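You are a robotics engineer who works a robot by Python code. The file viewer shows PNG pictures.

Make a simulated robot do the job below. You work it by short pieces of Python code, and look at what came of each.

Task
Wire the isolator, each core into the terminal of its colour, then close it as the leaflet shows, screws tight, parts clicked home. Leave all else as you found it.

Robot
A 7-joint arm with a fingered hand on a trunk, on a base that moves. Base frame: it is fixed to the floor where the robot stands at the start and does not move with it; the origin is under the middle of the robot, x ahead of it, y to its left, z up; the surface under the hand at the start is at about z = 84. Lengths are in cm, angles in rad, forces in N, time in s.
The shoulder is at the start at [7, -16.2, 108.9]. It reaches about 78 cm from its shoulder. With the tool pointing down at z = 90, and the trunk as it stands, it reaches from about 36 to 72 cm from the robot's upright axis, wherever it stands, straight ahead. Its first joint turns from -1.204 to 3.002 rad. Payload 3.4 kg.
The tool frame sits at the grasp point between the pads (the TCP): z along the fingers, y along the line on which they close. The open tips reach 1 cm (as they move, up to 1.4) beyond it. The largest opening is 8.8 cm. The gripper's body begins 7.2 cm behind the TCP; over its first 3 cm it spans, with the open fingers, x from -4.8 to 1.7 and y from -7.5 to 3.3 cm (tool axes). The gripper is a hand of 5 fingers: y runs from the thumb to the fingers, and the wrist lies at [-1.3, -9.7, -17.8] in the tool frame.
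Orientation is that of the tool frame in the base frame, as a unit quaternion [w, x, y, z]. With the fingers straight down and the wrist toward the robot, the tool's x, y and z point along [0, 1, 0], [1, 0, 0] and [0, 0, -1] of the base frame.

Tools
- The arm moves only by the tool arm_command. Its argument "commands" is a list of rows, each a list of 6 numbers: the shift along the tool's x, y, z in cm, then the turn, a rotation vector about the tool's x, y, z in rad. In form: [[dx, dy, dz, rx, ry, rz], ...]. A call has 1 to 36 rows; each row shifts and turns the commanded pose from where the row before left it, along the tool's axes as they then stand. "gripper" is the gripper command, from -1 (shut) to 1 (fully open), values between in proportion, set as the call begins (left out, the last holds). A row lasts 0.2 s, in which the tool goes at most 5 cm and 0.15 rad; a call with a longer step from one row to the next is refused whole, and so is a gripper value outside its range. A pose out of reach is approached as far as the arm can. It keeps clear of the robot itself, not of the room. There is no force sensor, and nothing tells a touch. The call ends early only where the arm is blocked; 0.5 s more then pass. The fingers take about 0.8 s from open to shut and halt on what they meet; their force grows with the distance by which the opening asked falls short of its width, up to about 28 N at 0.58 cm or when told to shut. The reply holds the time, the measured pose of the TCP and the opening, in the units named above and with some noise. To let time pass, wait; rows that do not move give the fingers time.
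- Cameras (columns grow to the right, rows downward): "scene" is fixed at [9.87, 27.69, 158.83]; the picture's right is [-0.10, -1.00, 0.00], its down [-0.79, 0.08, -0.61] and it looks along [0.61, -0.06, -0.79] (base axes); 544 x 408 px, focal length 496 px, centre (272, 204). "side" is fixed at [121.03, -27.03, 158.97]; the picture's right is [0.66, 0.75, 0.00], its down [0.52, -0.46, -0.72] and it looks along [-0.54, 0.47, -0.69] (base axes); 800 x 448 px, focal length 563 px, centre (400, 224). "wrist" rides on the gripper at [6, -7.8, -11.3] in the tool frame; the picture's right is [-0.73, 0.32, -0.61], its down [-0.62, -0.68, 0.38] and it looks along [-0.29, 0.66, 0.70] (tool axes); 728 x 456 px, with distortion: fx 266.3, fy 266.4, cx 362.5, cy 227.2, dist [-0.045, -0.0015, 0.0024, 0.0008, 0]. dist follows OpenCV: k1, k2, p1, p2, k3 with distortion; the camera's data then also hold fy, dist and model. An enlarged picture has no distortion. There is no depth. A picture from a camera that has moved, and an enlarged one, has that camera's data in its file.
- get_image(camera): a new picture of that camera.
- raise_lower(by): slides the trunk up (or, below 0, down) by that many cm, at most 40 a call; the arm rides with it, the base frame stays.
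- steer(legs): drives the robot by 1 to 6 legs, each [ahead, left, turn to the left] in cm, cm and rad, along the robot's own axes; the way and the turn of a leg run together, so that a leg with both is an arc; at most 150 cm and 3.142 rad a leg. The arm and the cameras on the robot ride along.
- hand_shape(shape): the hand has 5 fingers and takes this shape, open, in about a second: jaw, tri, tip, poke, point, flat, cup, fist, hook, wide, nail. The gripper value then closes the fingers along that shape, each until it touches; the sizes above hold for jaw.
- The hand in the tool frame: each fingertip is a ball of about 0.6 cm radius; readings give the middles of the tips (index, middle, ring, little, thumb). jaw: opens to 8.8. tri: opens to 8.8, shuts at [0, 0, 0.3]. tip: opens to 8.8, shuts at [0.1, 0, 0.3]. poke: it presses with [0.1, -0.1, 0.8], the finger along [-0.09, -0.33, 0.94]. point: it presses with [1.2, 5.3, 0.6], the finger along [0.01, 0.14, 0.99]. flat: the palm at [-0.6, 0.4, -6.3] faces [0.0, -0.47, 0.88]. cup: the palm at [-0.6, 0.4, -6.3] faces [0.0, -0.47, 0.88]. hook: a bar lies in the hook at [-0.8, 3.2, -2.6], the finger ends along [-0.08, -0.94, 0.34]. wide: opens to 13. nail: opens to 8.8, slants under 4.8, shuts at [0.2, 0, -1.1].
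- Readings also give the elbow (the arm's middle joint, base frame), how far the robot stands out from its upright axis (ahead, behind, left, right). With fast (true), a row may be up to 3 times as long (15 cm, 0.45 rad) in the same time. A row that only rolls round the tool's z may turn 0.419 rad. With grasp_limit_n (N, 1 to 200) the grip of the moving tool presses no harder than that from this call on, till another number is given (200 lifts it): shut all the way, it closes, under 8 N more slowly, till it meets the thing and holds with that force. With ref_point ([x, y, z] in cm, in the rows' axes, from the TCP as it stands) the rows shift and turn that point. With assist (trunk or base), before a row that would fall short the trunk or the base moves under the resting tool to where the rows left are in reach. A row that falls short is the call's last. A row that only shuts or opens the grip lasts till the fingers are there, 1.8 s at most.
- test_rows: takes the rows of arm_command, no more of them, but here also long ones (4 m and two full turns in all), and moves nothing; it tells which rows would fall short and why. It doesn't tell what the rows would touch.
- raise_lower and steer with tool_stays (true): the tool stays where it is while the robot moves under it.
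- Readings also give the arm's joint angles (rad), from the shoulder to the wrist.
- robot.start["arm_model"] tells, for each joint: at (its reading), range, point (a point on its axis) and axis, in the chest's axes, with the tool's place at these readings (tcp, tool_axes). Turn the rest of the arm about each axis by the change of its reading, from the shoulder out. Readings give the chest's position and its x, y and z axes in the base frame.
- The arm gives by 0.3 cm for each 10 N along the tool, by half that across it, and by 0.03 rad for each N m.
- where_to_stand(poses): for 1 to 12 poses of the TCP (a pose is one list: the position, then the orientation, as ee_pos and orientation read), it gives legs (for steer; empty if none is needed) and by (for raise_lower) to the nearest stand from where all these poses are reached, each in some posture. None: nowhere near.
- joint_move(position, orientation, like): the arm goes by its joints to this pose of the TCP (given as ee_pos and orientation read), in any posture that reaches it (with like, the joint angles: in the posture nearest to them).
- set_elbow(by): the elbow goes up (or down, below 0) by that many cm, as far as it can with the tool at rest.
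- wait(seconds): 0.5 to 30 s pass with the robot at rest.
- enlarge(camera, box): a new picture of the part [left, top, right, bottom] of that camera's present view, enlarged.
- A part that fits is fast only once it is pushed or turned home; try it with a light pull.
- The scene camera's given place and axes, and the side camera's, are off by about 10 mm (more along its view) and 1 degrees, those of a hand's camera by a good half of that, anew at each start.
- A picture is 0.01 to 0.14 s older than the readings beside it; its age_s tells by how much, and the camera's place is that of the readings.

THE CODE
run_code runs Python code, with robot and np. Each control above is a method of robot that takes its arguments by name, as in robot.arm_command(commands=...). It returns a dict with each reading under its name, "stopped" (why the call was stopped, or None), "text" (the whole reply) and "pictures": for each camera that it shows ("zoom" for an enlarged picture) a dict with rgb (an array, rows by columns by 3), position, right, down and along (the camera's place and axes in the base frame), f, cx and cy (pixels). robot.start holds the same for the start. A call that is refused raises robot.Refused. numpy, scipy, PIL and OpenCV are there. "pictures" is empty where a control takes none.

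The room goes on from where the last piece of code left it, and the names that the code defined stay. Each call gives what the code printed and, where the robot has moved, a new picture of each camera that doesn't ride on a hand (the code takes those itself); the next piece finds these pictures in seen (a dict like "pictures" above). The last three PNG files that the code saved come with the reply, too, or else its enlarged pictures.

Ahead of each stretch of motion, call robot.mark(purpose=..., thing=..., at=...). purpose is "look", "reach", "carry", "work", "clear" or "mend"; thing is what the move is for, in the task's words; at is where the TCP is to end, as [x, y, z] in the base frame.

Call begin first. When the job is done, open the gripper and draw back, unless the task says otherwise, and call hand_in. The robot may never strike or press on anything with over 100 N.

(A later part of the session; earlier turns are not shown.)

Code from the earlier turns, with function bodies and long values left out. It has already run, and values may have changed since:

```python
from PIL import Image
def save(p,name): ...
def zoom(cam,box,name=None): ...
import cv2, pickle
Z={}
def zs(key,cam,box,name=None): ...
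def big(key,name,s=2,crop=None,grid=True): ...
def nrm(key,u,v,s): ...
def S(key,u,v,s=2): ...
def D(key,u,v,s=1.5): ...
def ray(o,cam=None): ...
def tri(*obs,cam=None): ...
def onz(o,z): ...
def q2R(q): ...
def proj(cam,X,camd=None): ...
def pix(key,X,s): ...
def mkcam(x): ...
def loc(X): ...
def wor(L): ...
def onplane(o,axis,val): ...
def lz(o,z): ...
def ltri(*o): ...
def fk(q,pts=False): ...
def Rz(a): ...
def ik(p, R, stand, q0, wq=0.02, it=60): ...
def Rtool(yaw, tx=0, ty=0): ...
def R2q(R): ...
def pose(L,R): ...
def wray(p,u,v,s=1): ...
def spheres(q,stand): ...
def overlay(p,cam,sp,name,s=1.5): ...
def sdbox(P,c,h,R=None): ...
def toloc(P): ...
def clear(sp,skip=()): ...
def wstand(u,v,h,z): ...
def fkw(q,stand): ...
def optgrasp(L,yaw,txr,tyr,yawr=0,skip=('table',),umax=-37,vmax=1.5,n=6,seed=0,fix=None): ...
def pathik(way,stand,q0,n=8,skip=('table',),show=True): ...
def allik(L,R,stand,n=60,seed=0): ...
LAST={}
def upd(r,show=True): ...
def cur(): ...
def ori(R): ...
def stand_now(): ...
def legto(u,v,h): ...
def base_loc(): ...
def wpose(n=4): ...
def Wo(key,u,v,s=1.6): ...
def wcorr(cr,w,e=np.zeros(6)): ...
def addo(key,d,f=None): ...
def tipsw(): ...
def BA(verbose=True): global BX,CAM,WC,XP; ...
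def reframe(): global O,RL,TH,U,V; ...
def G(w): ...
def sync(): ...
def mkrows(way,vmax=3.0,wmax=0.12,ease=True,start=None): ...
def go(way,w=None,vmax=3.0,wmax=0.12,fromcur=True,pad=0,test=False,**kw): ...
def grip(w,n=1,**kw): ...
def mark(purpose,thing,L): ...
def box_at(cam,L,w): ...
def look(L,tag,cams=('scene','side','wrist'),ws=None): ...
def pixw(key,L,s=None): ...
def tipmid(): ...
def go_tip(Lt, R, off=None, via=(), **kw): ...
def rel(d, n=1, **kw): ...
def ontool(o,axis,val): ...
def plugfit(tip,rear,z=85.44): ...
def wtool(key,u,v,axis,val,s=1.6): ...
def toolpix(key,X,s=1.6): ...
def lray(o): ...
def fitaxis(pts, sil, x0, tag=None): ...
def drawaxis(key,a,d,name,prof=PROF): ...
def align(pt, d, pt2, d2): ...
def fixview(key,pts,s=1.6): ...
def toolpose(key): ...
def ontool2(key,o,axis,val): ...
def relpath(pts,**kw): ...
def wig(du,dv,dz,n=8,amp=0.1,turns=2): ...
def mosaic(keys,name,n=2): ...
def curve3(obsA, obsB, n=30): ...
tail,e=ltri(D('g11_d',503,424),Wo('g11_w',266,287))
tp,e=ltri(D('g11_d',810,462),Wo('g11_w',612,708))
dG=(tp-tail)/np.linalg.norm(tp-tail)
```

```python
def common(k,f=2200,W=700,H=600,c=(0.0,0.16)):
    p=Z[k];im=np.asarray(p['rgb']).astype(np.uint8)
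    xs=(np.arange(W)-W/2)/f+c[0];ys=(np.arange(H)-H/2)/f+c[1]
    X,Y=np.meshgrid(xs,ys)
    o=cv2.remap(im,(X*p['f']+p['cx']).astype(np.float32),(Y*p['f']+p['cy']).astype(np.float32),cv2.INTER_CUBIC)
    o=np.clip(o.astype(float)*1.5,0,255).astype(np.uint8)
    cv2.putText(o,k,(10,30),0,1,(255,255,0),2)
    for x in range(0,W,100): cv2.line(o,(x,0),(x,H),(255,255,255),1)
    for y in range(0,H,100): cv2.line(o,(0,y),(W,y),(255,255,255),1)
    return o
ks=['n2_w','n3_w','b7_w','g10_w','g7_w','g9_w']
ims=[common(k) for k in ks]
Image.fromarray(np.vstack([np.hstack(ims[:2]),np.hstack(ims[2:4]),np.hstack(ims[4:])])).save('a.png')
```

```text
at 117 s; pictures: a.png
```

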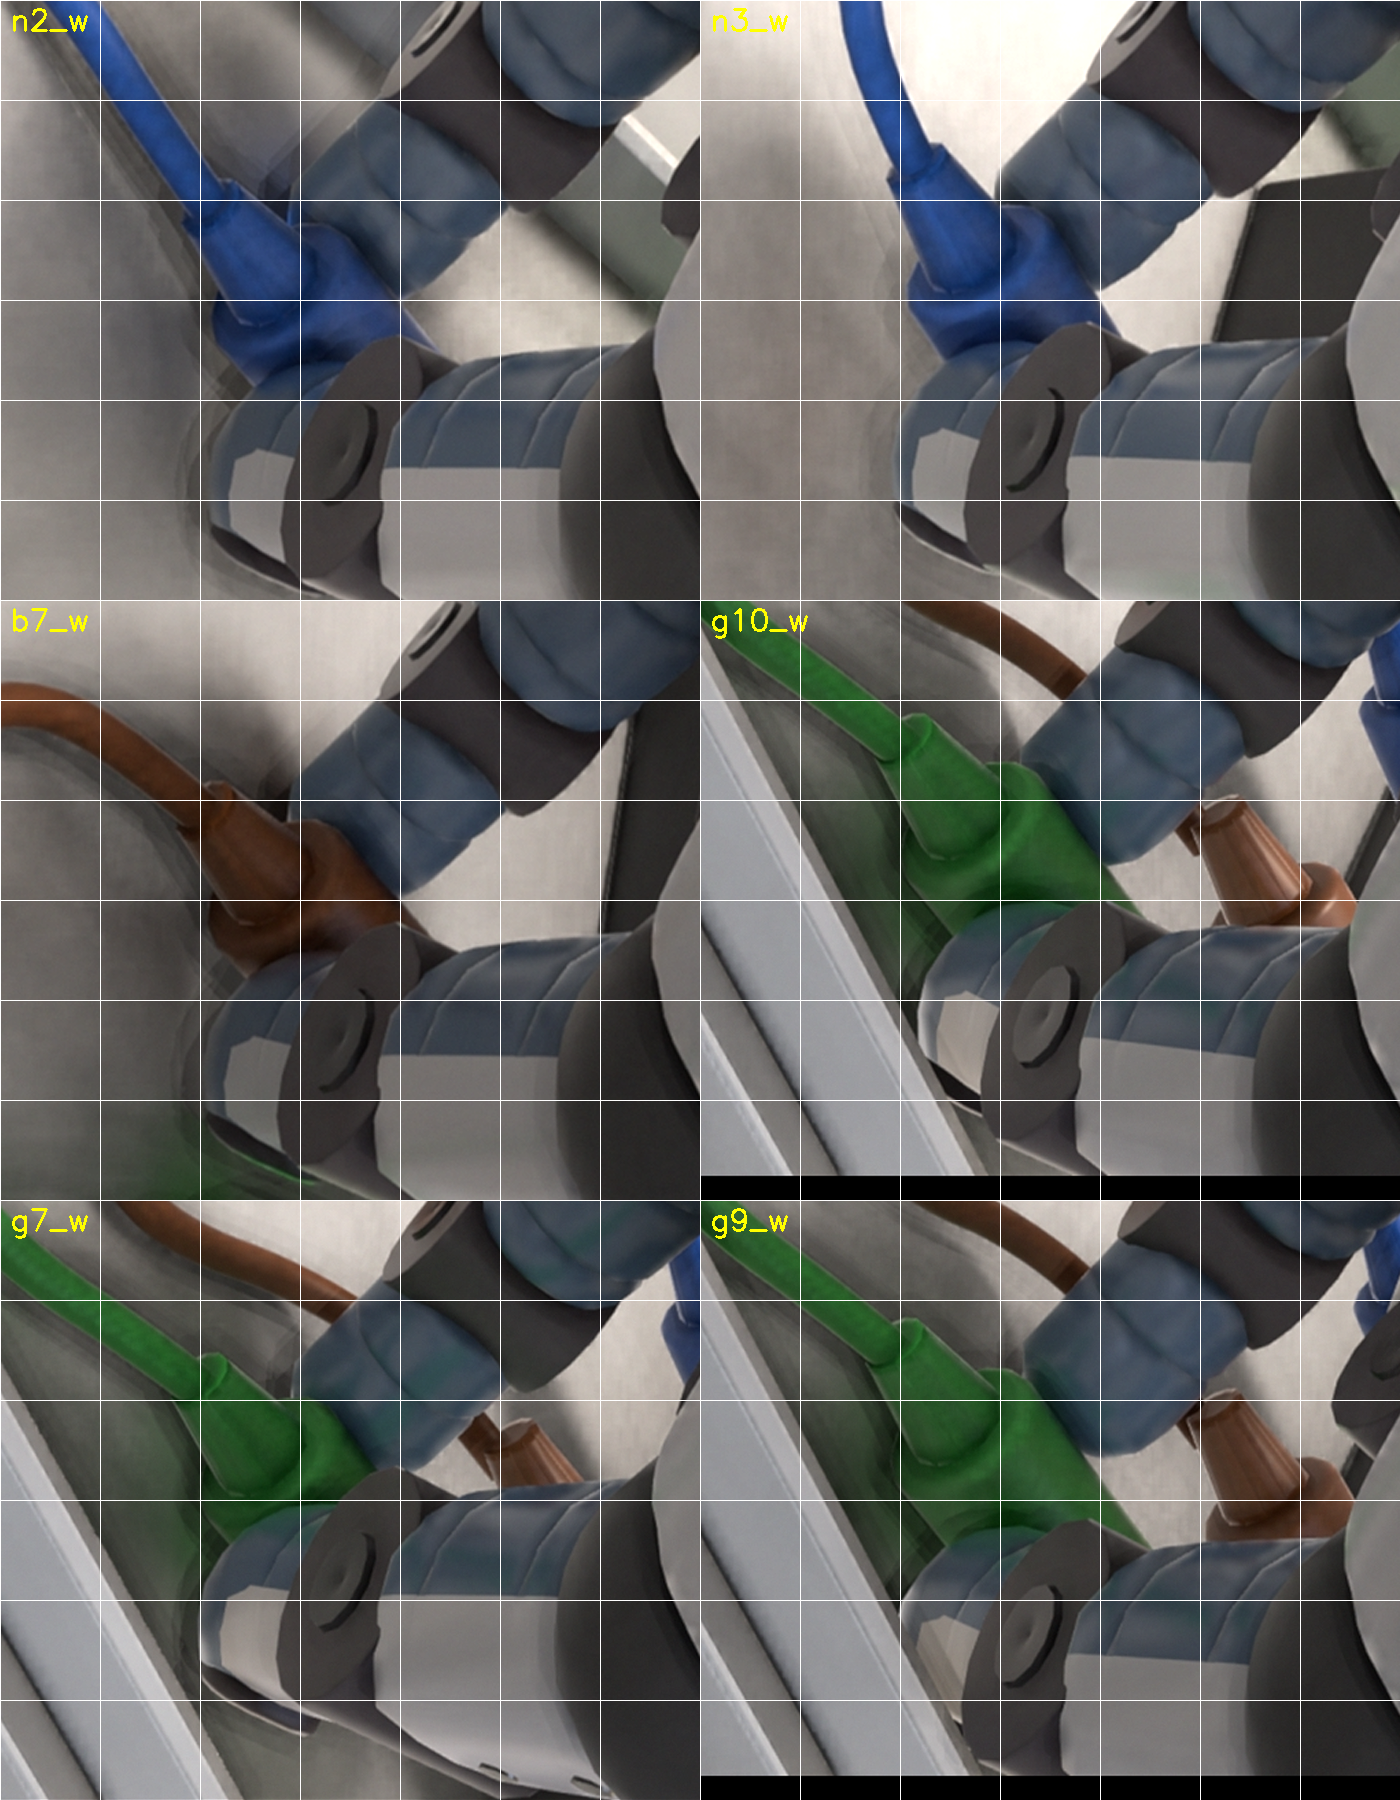

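```python
tG=tail;gG=tG+0.42*dG;print(gG)
mark('mend','green core',(gG[0],gG[1],85.8))
Rg=Rtool(104.5,-2.3,-19)
off=np.array([0.05,-0.04,0.3])
go_tip((gG[0]+0.03,gG[1]+0.0,85.36),Rg,off=off,via=[((7.95,-4.8,86.55),Rg,0.3),((7.9,-4.78,86.0),Rg,0.3)],vmax=0.25,w=0.8,pad=2)
FT=tipsw();print(loc(FT[0]),loc(FT[4]),LAST['fingertips'])
look(np.array([8.4,-4.4,85.8]),'g12',cams=('side','wrist'),ws={'side':70,'wrist':120})
Image.fromarray(np.hstack([common('n2_w'),common('g12_w')])).save('c.png')
```

```text
[ 7.896 -4.694 85.375]
t 119.3 stop None L [ 8.094 -4.52  85.743] ori [104.6  -2.5 -18.9] grip 0.63 q [ 1.39  0.76 -1.54  1.67  1.85 -0.83 -1.14] elb [-11. -35. 106.]
  tipmid [ 8.184 -4.473 85.439] aim [ 7.926 -4.694 85.36 ]
[ 7.971 -3.482 85.402] [ 8.397 -5.464 85.476] [[-0.01, 1.02, 0.41], [-0.74, -0.35, -3.97], [-2.14, -0.64, -4.61], [-3.11, -0.7, -5.06], [0.02, -1.0, 0.23]]
at 119 s; pictures: scene, side, a.png, b.png, c.png
```

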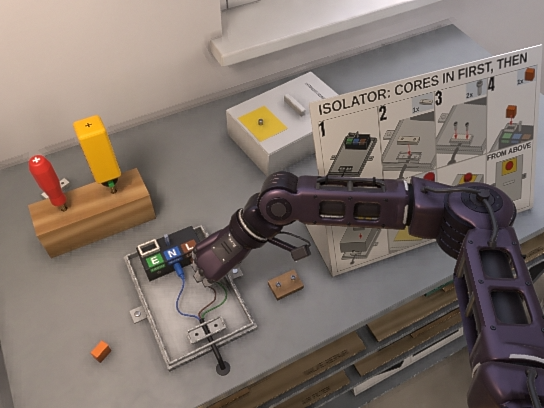

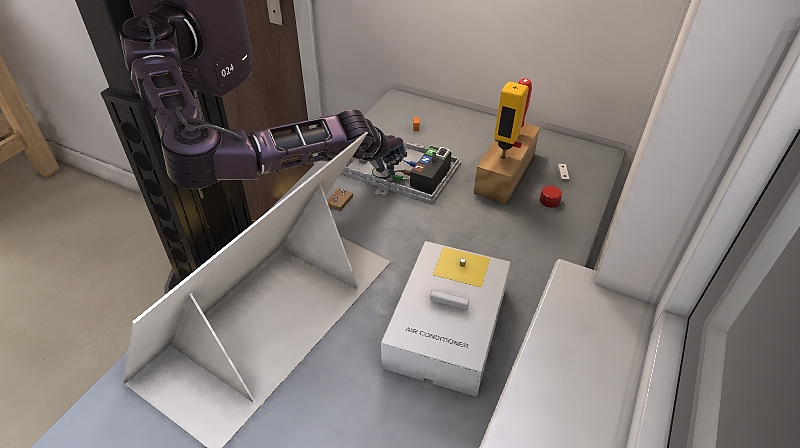

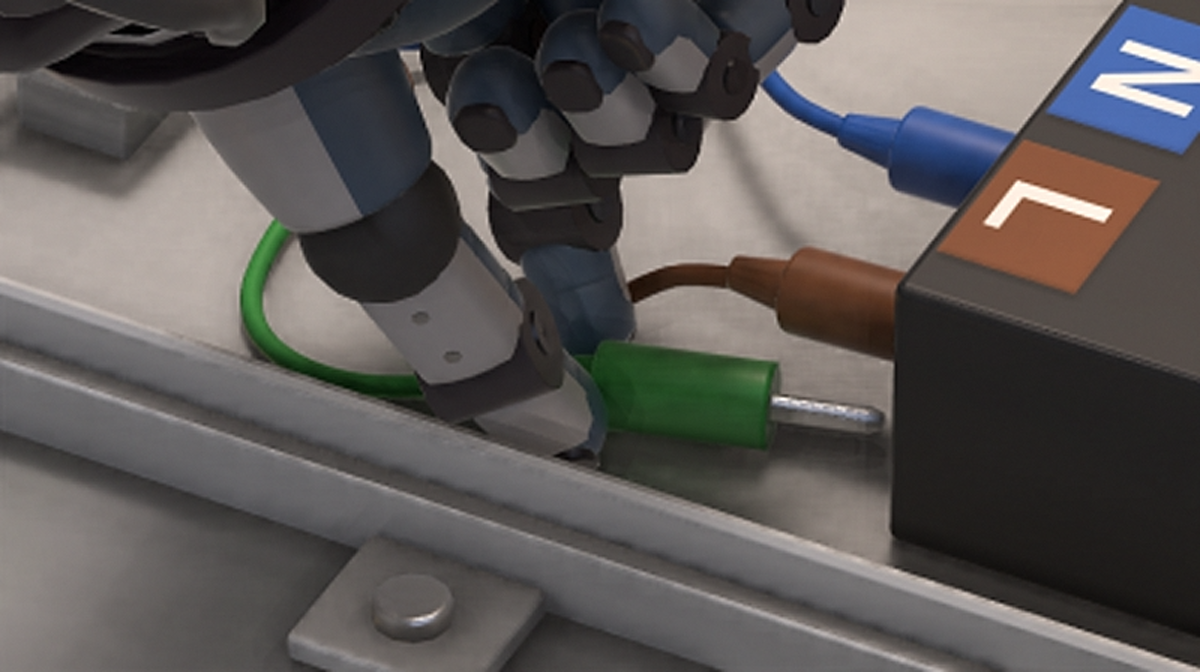

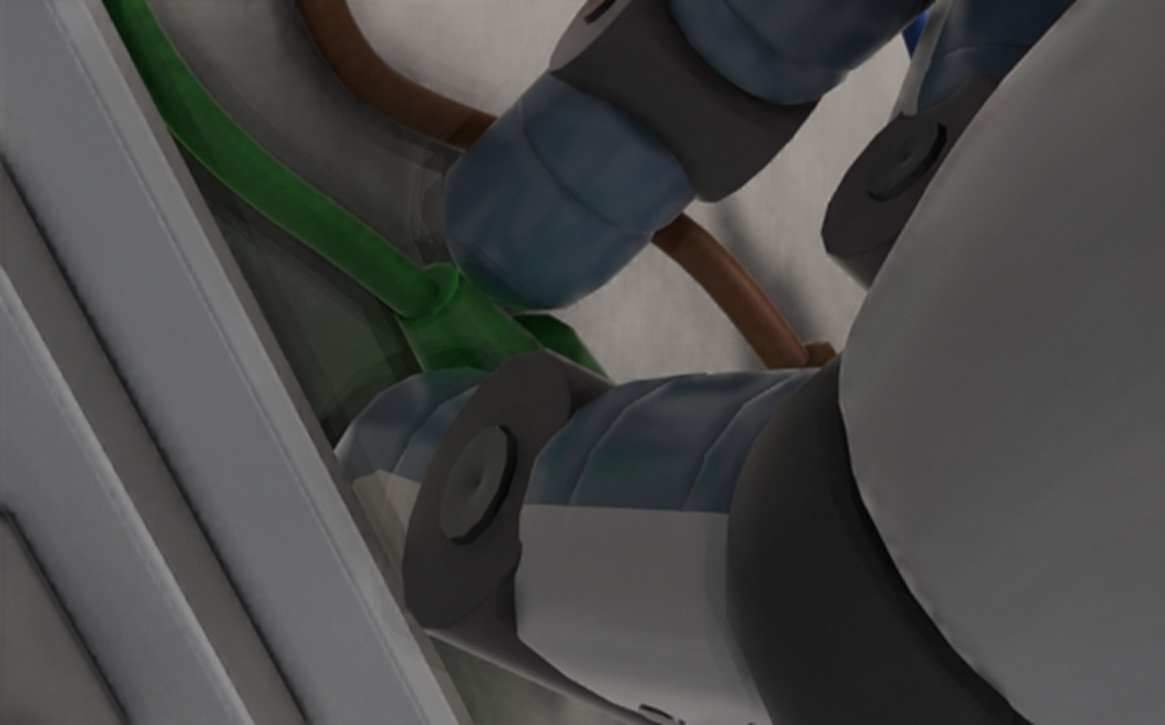

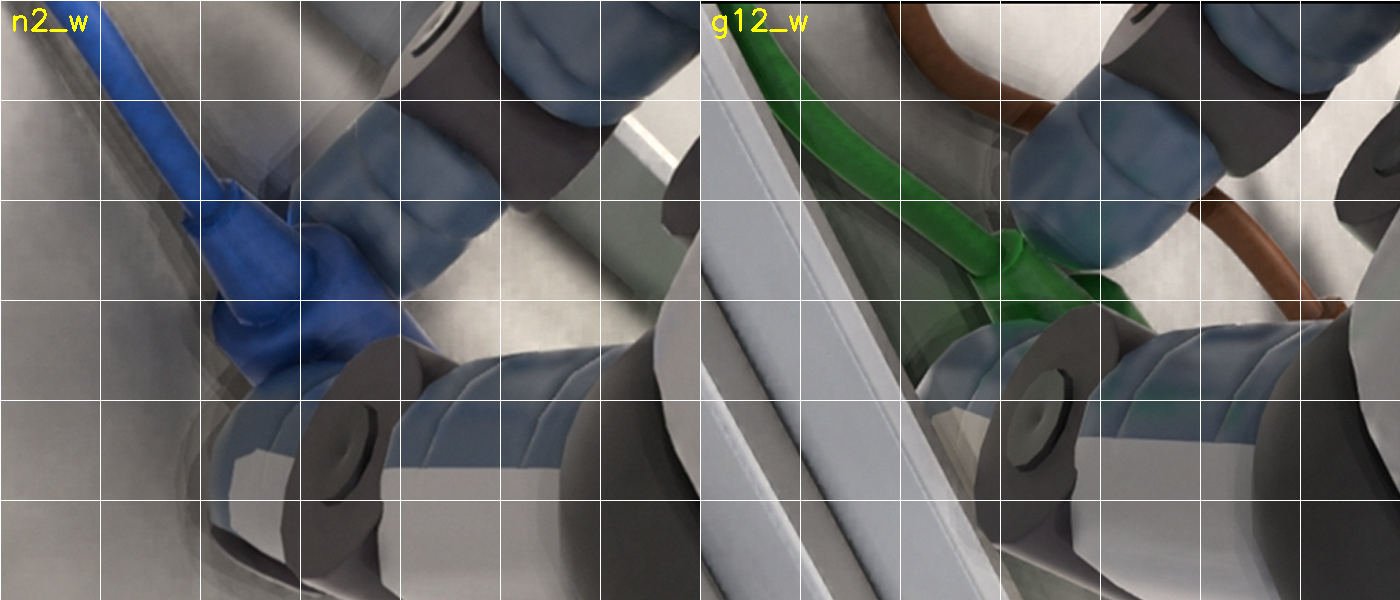

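```python
print('idx',ltri(D('g12_d',588,306),Wo('g12_w',538,222)), lz(Wo('g12_w',538,222),85.6))
print('tail',lz(Wo('g12_w',428,290),85.38), 'tip',lz(D('g12_d',883,419),85.42))
FT=tipsw()
for k in ['g12_d','g12_w']:
    for i in (0,4):
        print(k,i,pixw(k,loc(FT[i])), pixw(k,loc(FT[i])+np.array([-0.1,-0.1,0.17])))
```

```text
idx (array([ 7.752, -3.65 , 85.58 ]), np.float64(0.142)) [ 7.667 -3.915 85.6  ]
tail [ 7.471 -4.834 85.38 ] tip [11.745 -3.57  85.42 ]
g12_d 0 [608. 326.] [597. 318.]
g12_d 4 [564. 424.] [553. 415.]
g12_w 0 [558. 227.] [569. 219.]
g12_w 4 [461. 492.] [472. 487.]
at 119 s; pictures: none, as the robot has not moved
```

```python
r=grip(0,n=5,grasp_limit_n=5)
look(np.array([8.4,-4.4,85.8]),'g13',cams=('side','wrist'),ws={'side':70,'wrist':120})
```

```text
t 121.2 stop None L [ 7.815 -4.569 85.833] ori [104.7  -2.3 -18.7] grip 0.01 q [ 1.39  0.76 -1.54  1.67  1.85 -0.84 -1.14] elb [-11. -36. 105.]
tips [[7.75, -4.2, 85.42], [8.2, -5.29, 85.55]] [0.11, 0.36, 0.41] [-0.1, -0.81, 0.3]
at 121 s; pictures: scene, side, a.png, b.png
```

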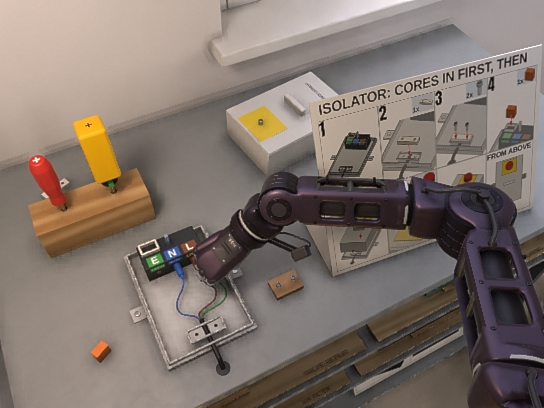

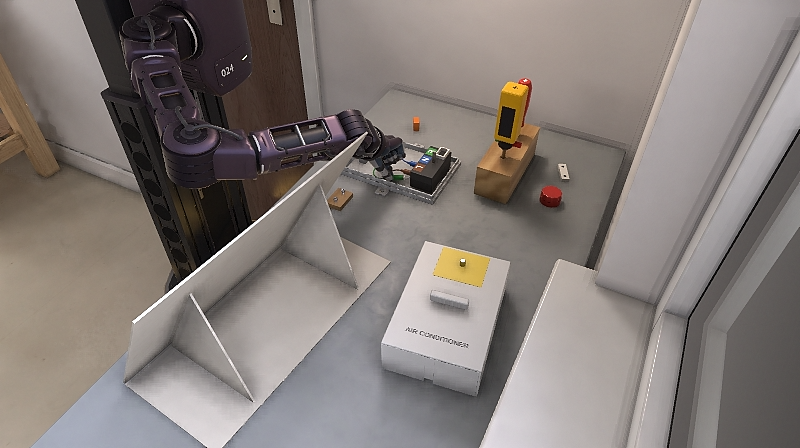

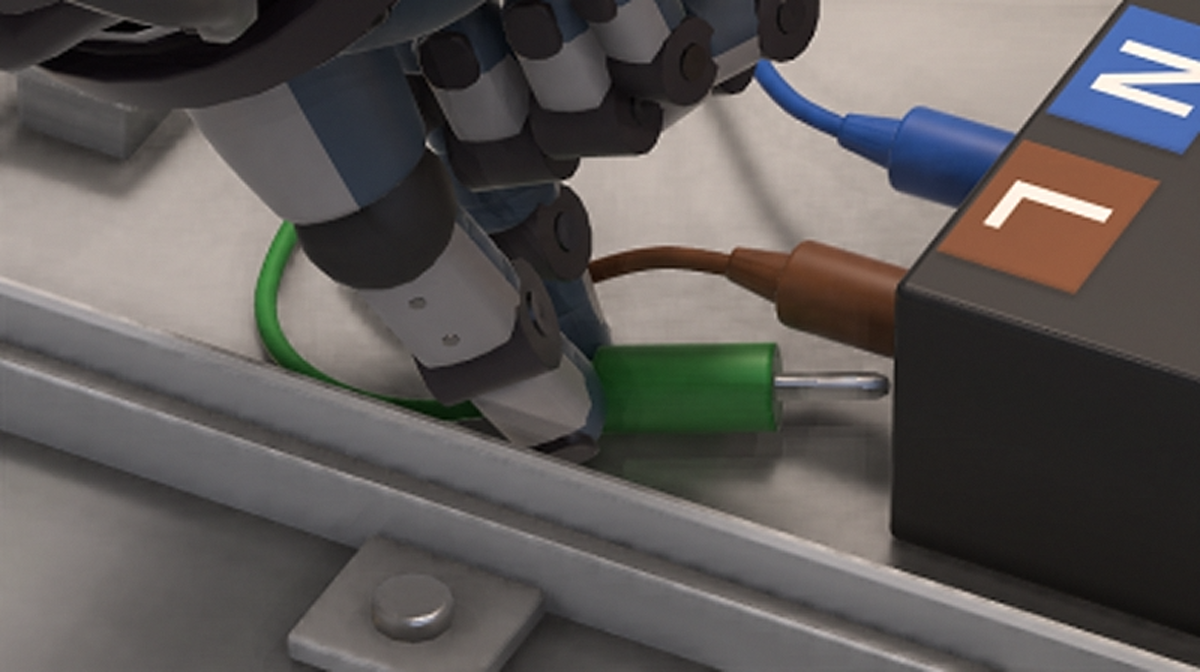

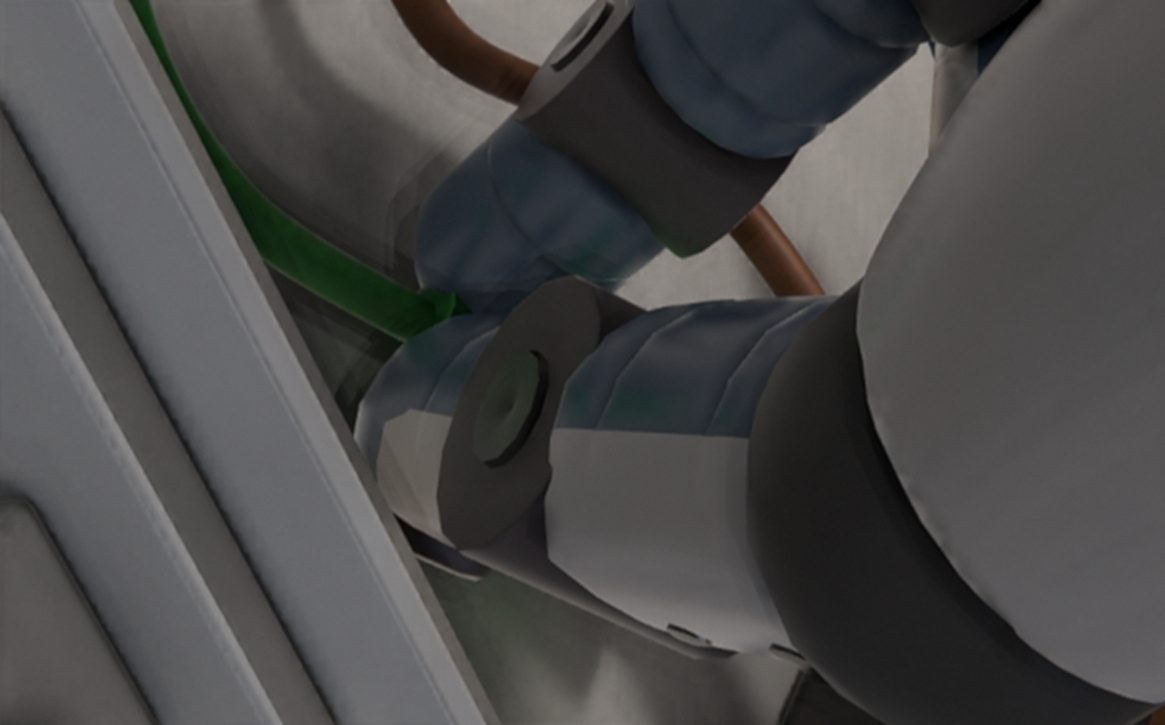

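```python
relpath([(-0.3,0.05,0.03),(-0.6,0.1,0.05),(-0.95,0.15,0.05),(-1.3,0.2,0.05)])
print(LAST['fingertips'],tipmid())
look(np.array([7.8,-4.4,85.8]),'g14',ws={'side':80,'wrist':120})
```

```text
t 122.5 stop None L [ 6.517 -4.546 85.813] ori [104.7  -2.4 -18.7] grip 0.01 q [ 1.39  0.78 -1.56  1.74  1.82 -0.82 -1.09] elb [-11. -36. 105.]
[[0.22, -0.01, 0.21], [-0.7, -0.33, -4.74], [-2.13, -0.47, -5.33], [-3.13, -0.46, -5.86], [-0.23, -0.51, 0.18]] [ 6.646 -4.773 85.619]
at 123 s; pictures: scene, side, a.png, b.png, c.png
```

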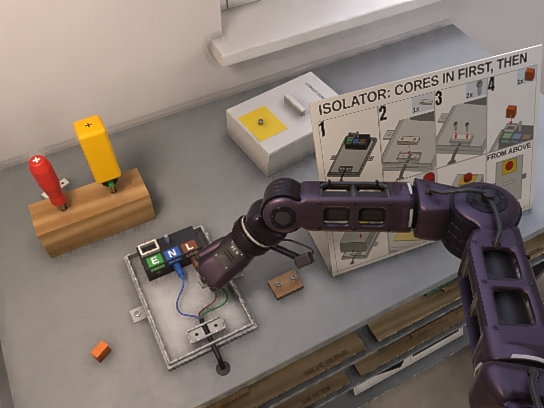

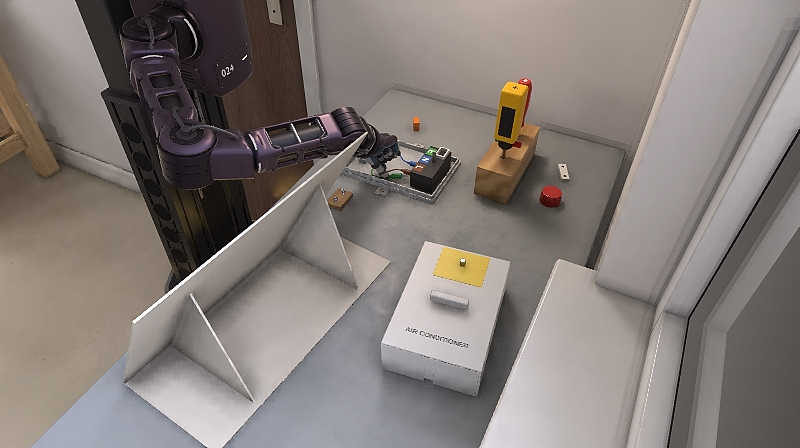

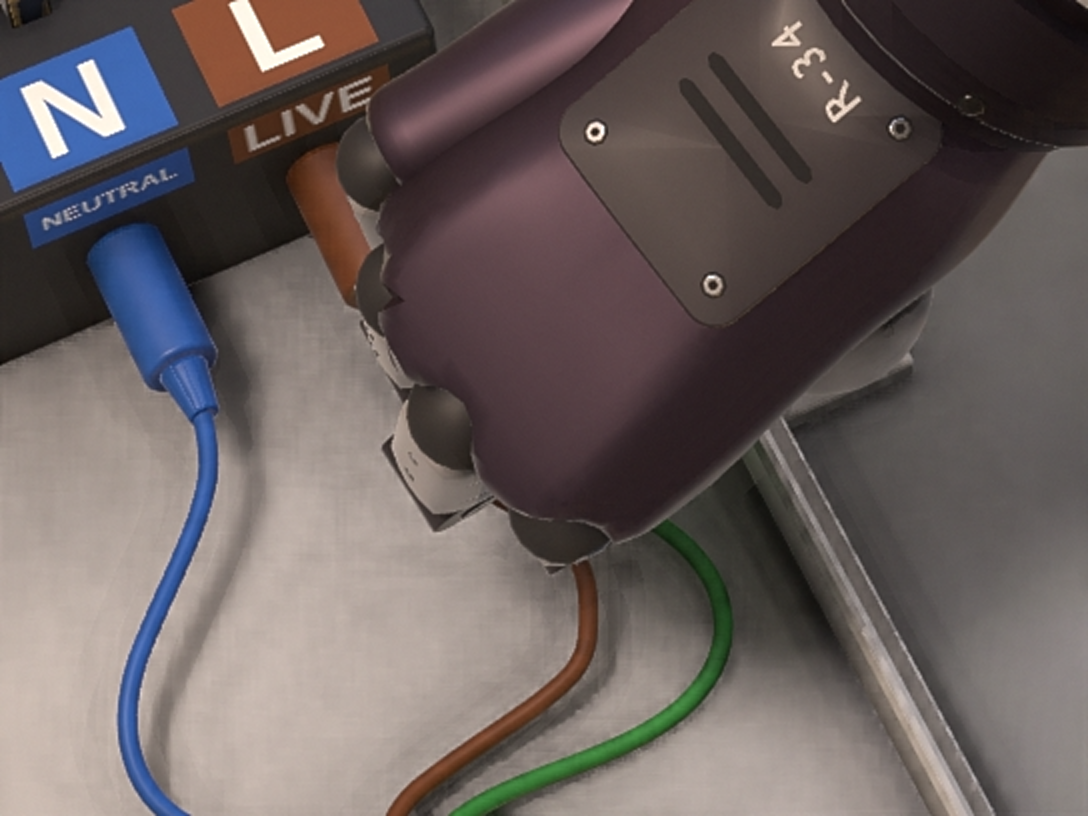

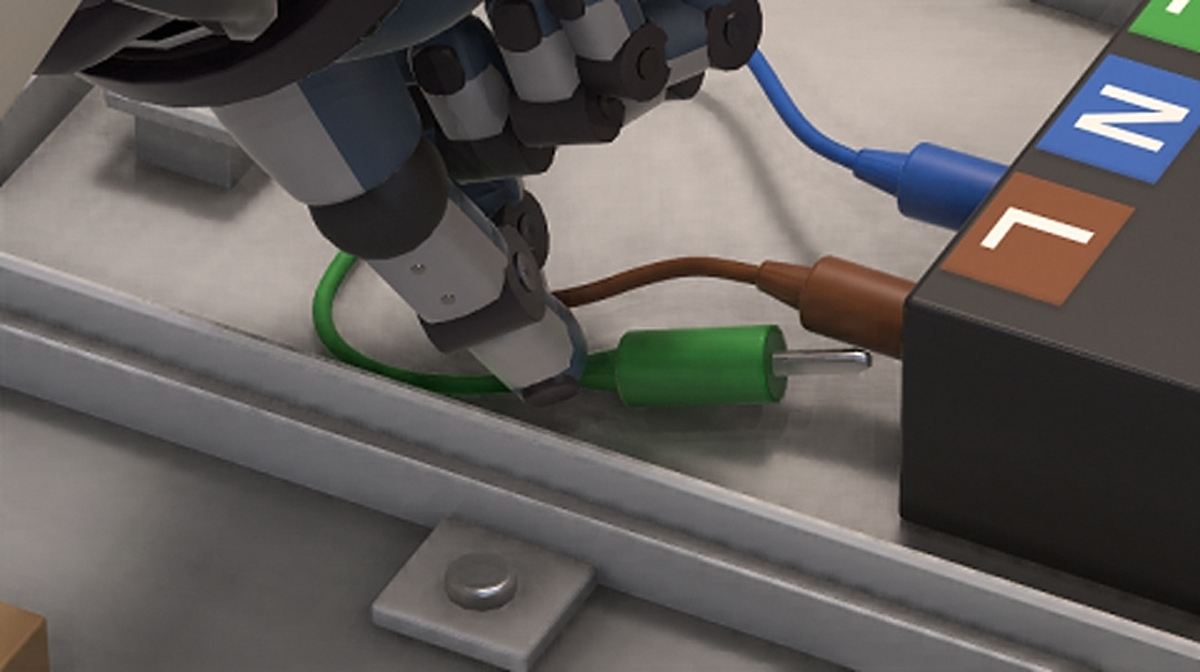

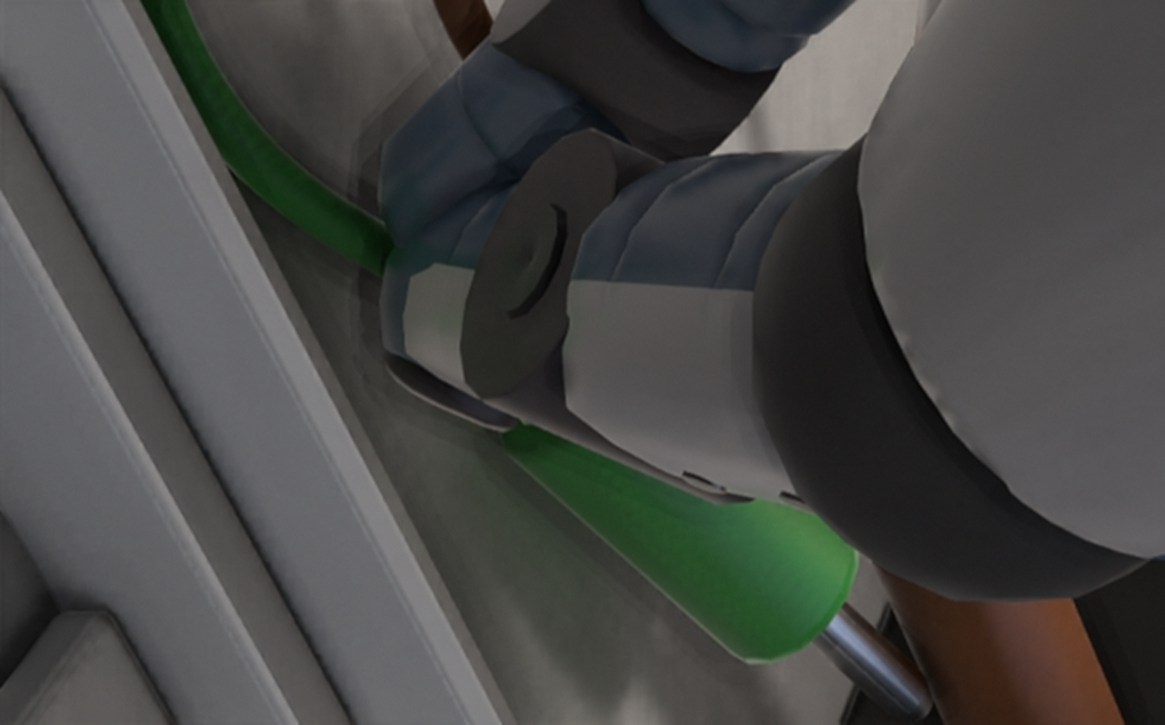

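```python
tp,e=ltri(D('g14_d',869,358),Wo('g14_w',918,707));print(tp,e)
a,d=fitaxis([(4.3,D('g14_d',869,358)),(4.3,Wo('g14_w',918,707)),(2.97,D('g14_d',773,364)),(0.87,D('g14_d',627,369))],[(0.53,Wo('g14_w',620,556)),(0.53,Wo('g14_w',720,640)),(0.53,D('g14_d',700,328)),(0.53,D('g14_d',700,405))],np.array([6.9,-4.7,85.2,0.3,0.2]))
drawaxis('g14_d',a,d,'a.png');drawaxis('g14_w',a,d,'b.png')
```

```text
[11.349 -3.513 86.316] 0.046
rear [ 7.252 -4.494 85.212] tip [11.322 -3.508 86.31 ] yaw,pitch [13.6 14.7] sd [1.4 1.2] res 0.074
at 123 s; pictures: a.png, b.png
```

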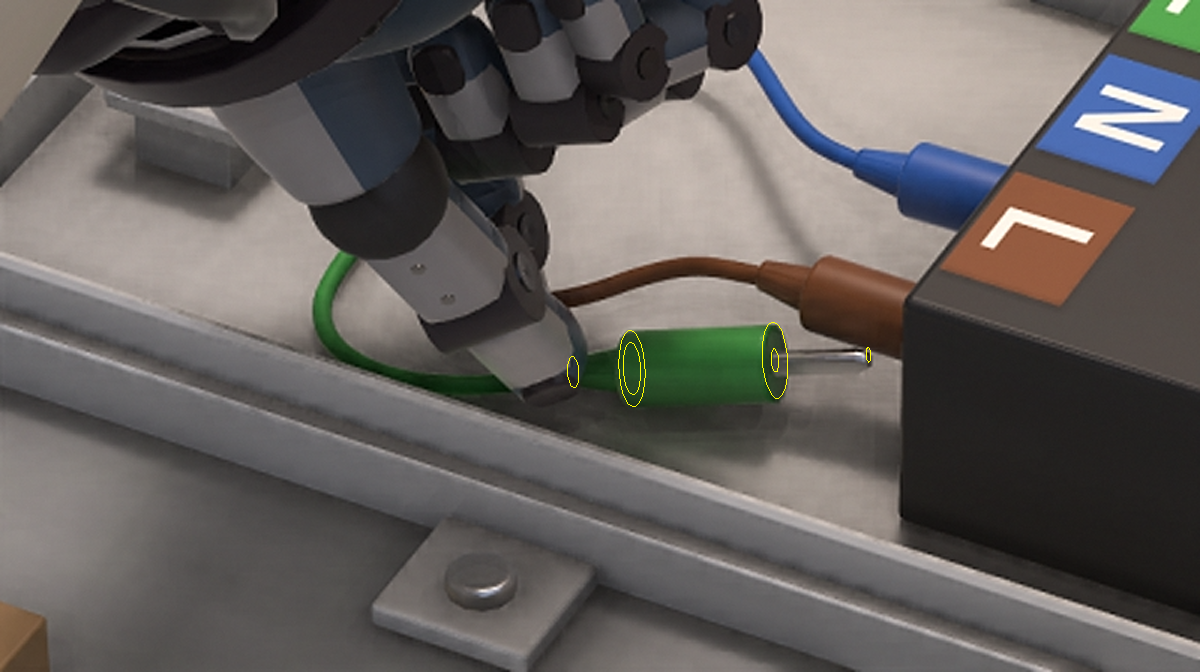

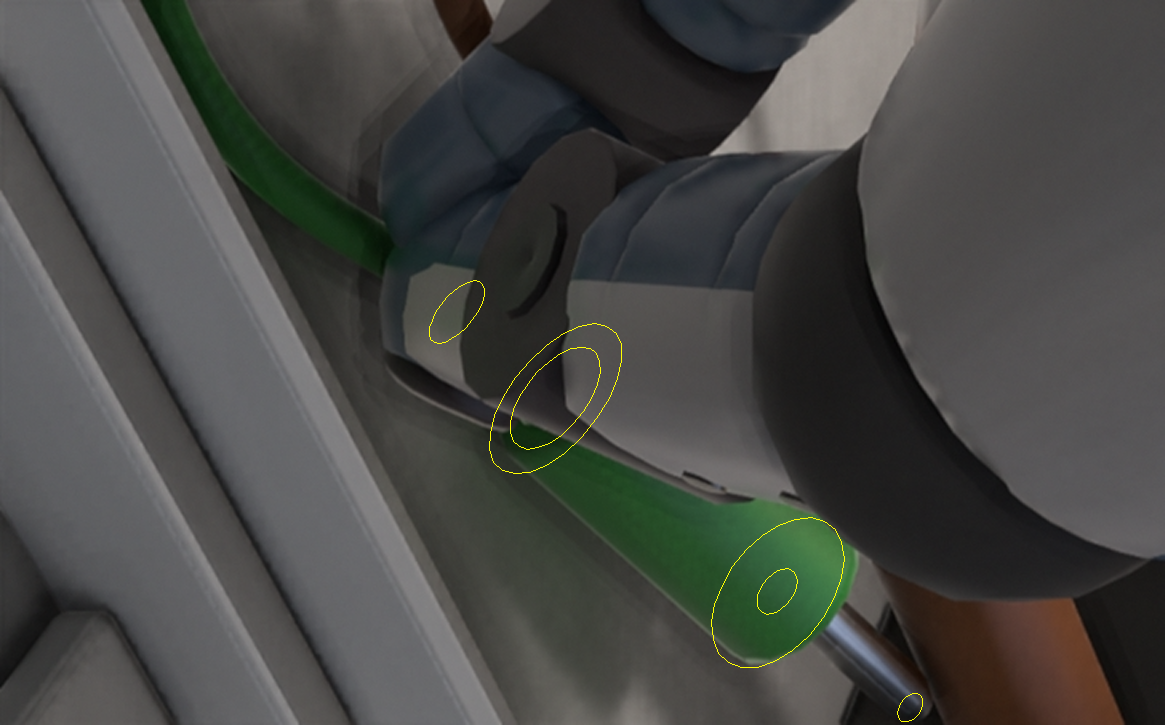

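```python
relpath([(-0.22,0.0,-0.03),(-0.45,0.0,-0.03),(-0.68,0.0,-0.03),(-0.9,0.0,-0.03)])
print(LAST['fingertips'],tipmid())
look(np.array([7.5,-4.4,85.8]),'g15',cams=('side','wrist'),ws={'side':80,'wrist':140})
```

```text
t 123.9 stop None L [ 5.759 -4.312 85.703] ori [104.6  -2.4 -18.9] grip 0.01 q [ 1.39  0.8  -1.56  1.78  1.79 -0.8  -1.05] elb [-11. -36. 105.]
[[0.29, -0.16, 0.19], [-0.69, -0.34, -4.51], [-2.11, -0.47, -5.15], [-3.16, -0.53, -5.62], [-0.25, -0.46, 0.17]] [ 5.873 -4.595 85.513]
at 124 s; pictures: scene, side, a.png, b.png
```

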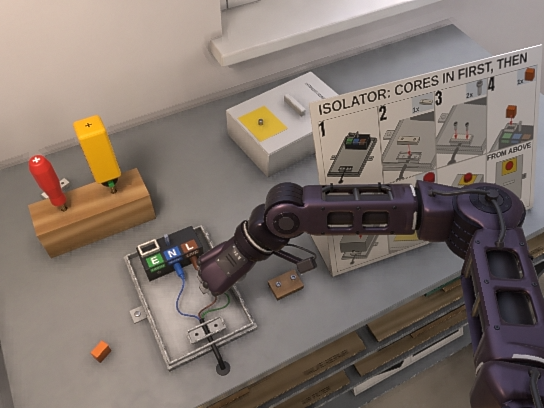

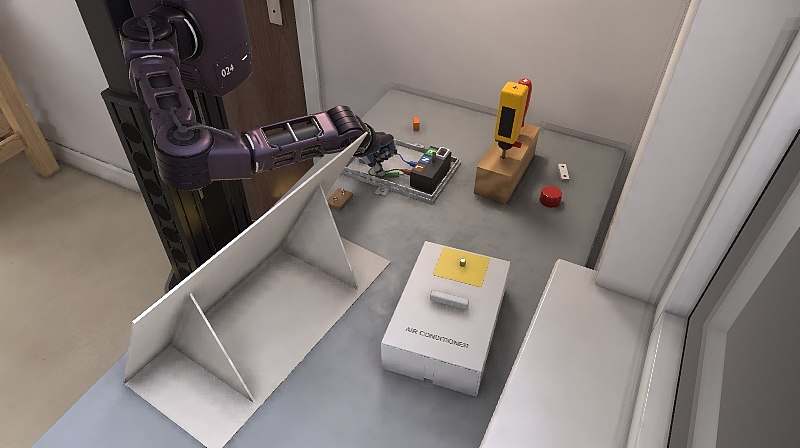

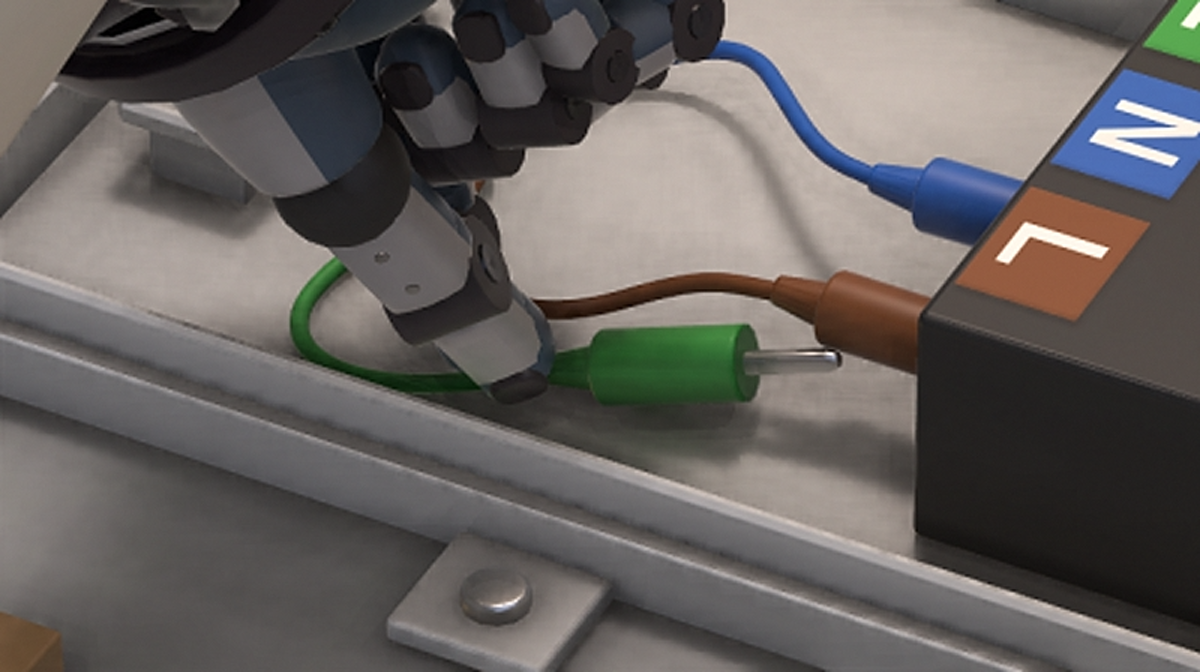

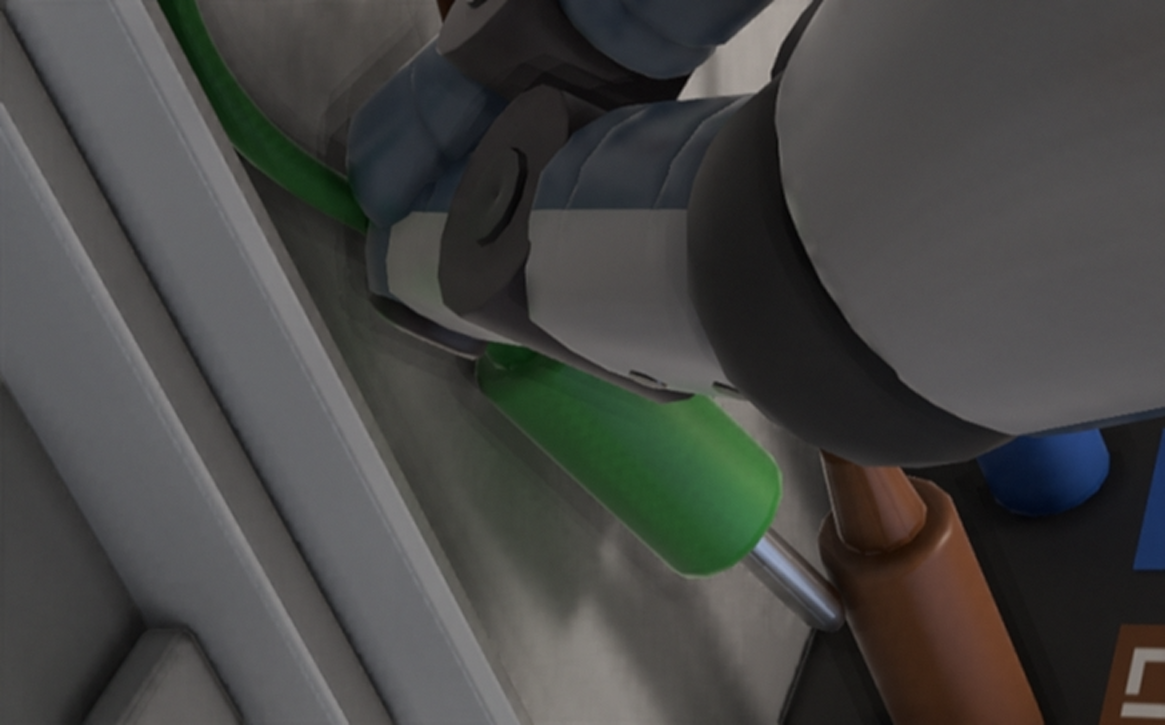

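```python
a,d=fitaxis([(4.3,D('g15_d',840,360)),(4.3,Wo('g15_w',832,620)),(2.97,D('g15_d',745,363)),(0.87,D('g15_d',600,367))],[(0.53,Wo('g15_w',560,467)),(0.53,Wo('g15_w',670,560)),(0.53,Wo('g15_w',750,438)),(0.53,D('g15_d',670,326)),(0.53,D('g15_d',670,402))],np.array([6.5,-4.7,85.2,0.3,0.2]))
for p in [(770,290),(710,280),(660,290),(600,305),(550,308)]:
    print(p,[lz(D('g15_d',*p),z)[:2].round(2) for z in (85.1,85.6,86.1,86.6)])
```

```text
rear [ 6.56  -4.538 85.343] tip [10.671 -3.518 86.241] yaw,pitch [13.9 12. ] sd [1.4 1.2] res 0.04
(770, 290) [array([ 8.47, -1.28]), array([ 8.75, -1.85]), array([ 9.03, -2.42]), array([ 9.32, -2.98])]
(710, 280) [array([ 7.61, -1.46]), array([ 7.9 , -2.03]), array([ 8.19, -2.6 ]), array([ 8.48, -3.16])]
(660, 290) [array([ 7.09, -1.99]), array([ 7.38, -2.55]), array([ 7.67, -3.12]), array([ 7.96, -3.68])]
(600, 305) [array([ 6.49, -2.68]), array([ 6.79, -3.24]), array([ 7.08, -3.79]), array([ 7.38, -4.35])]
(550, 308) [array([ 5.9 , -3.06]), array([ 6.2 , -3.61]), array([ 6.5 , -4.17]), array([ 6.8 , -4.73])]
at 124 s; pictures: none, as the robot has not moved
```

```python
rel([0.05,0.1,0.17],n=2,gripper=G(1.35))
look(np.array([7.5,-4.2,85.6]),'g16',cams=('side','wrist'),ws={'side':80,'wrist':130})
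print(LAST['fingertips'],tipmid())
```

```text
t 124.8 stop None L [ 5.783 -4.333 85.903] ori [104.7  -2.4 -18.6] grip 2.3 q [ 1.39  0.8  -1.56  1.78  1.79 -0.81 -1.05] elb [-11. -36. 106.]
[[-0.07, 1.57, 0.17], [-0.73, -0.34, -3.92], [-2.05, -0.54, -4.67], [-3.06, -0.71, -5.18], [-0.09, -1.5, 0.13]] [ 5.893 -4.263 85.788]
at 126 s; pictures: scene, side, a.png, b.png
```

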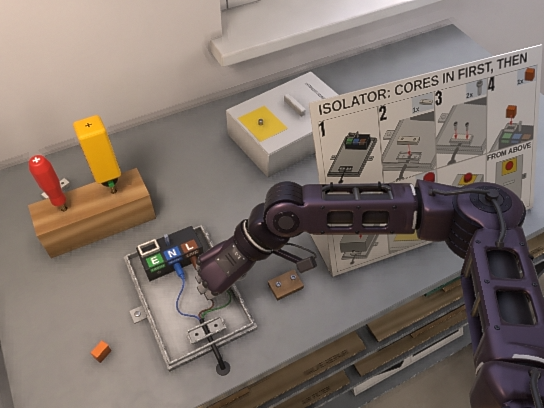

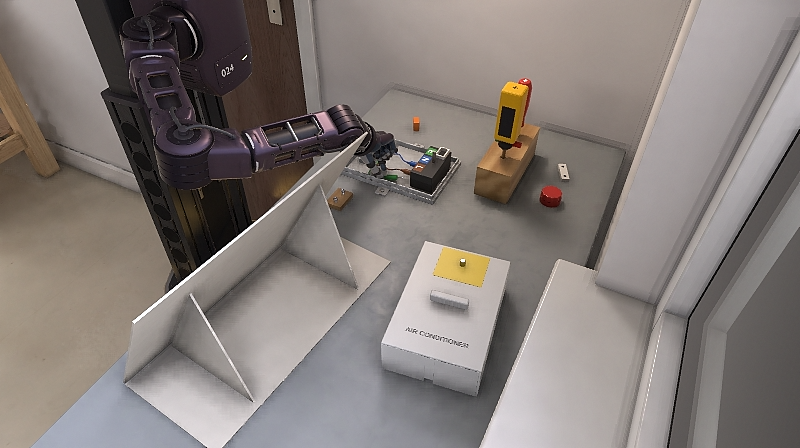

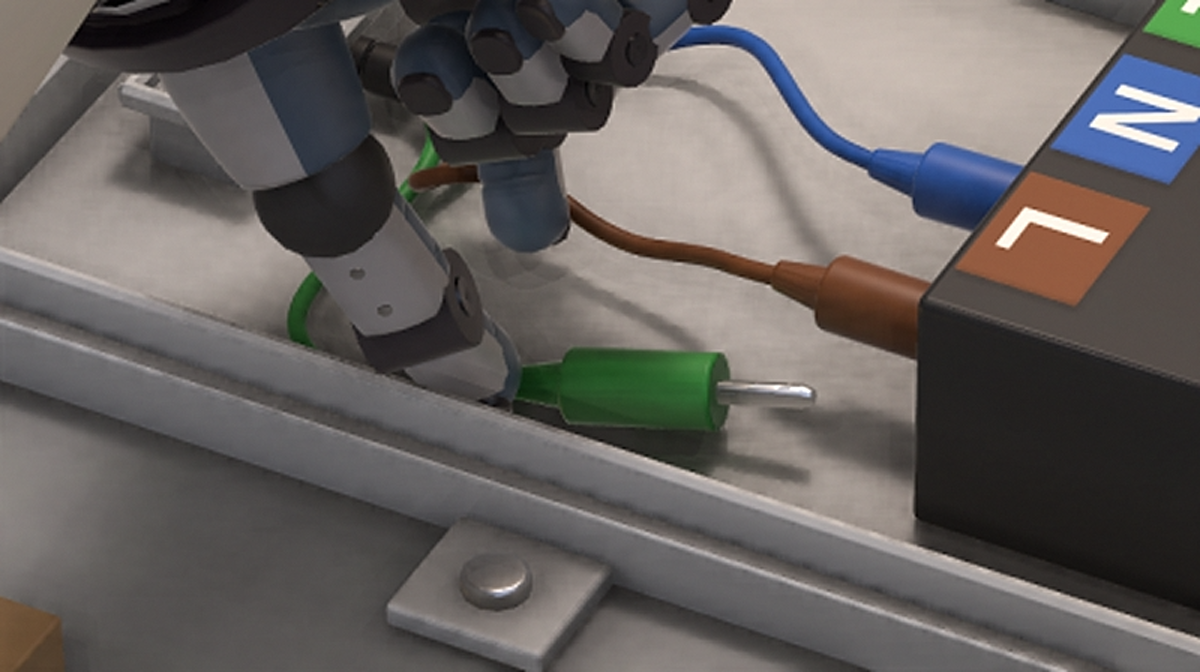

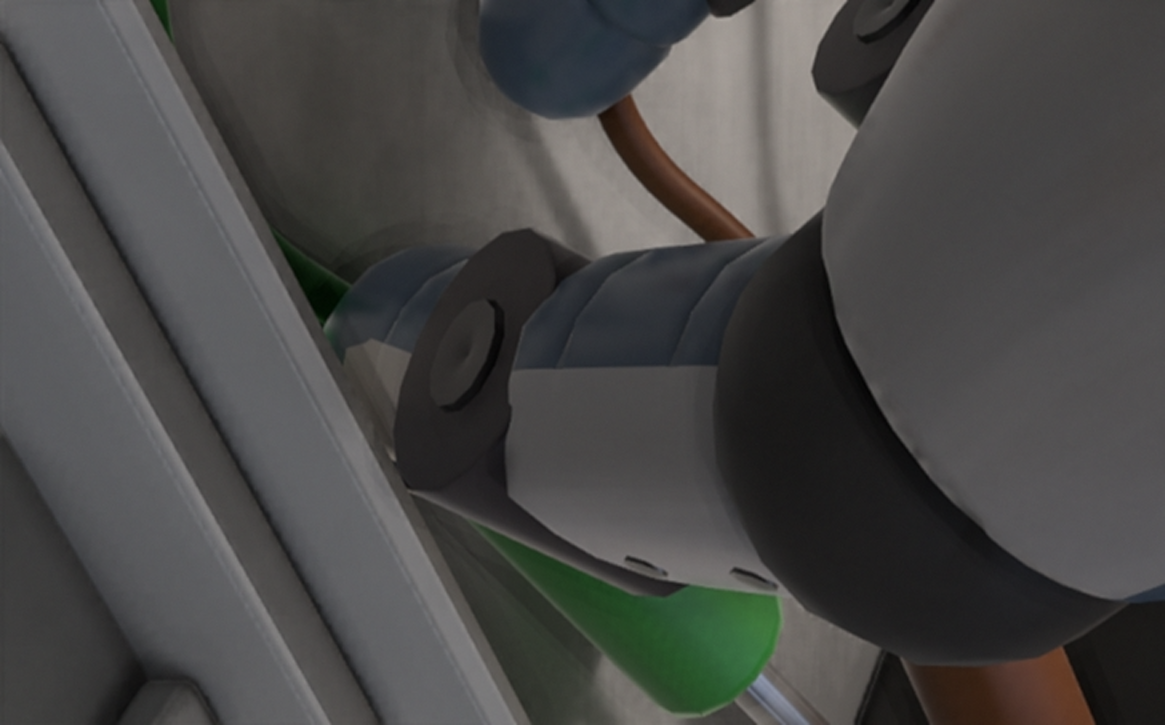

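```python
look(np.array([7.5,-4.2,85.6]),'g16',cams=('side','wrist'),ws={'side':80,'wrist':170})
```

```text
at 126 s; pictures: a.png, b.png
```

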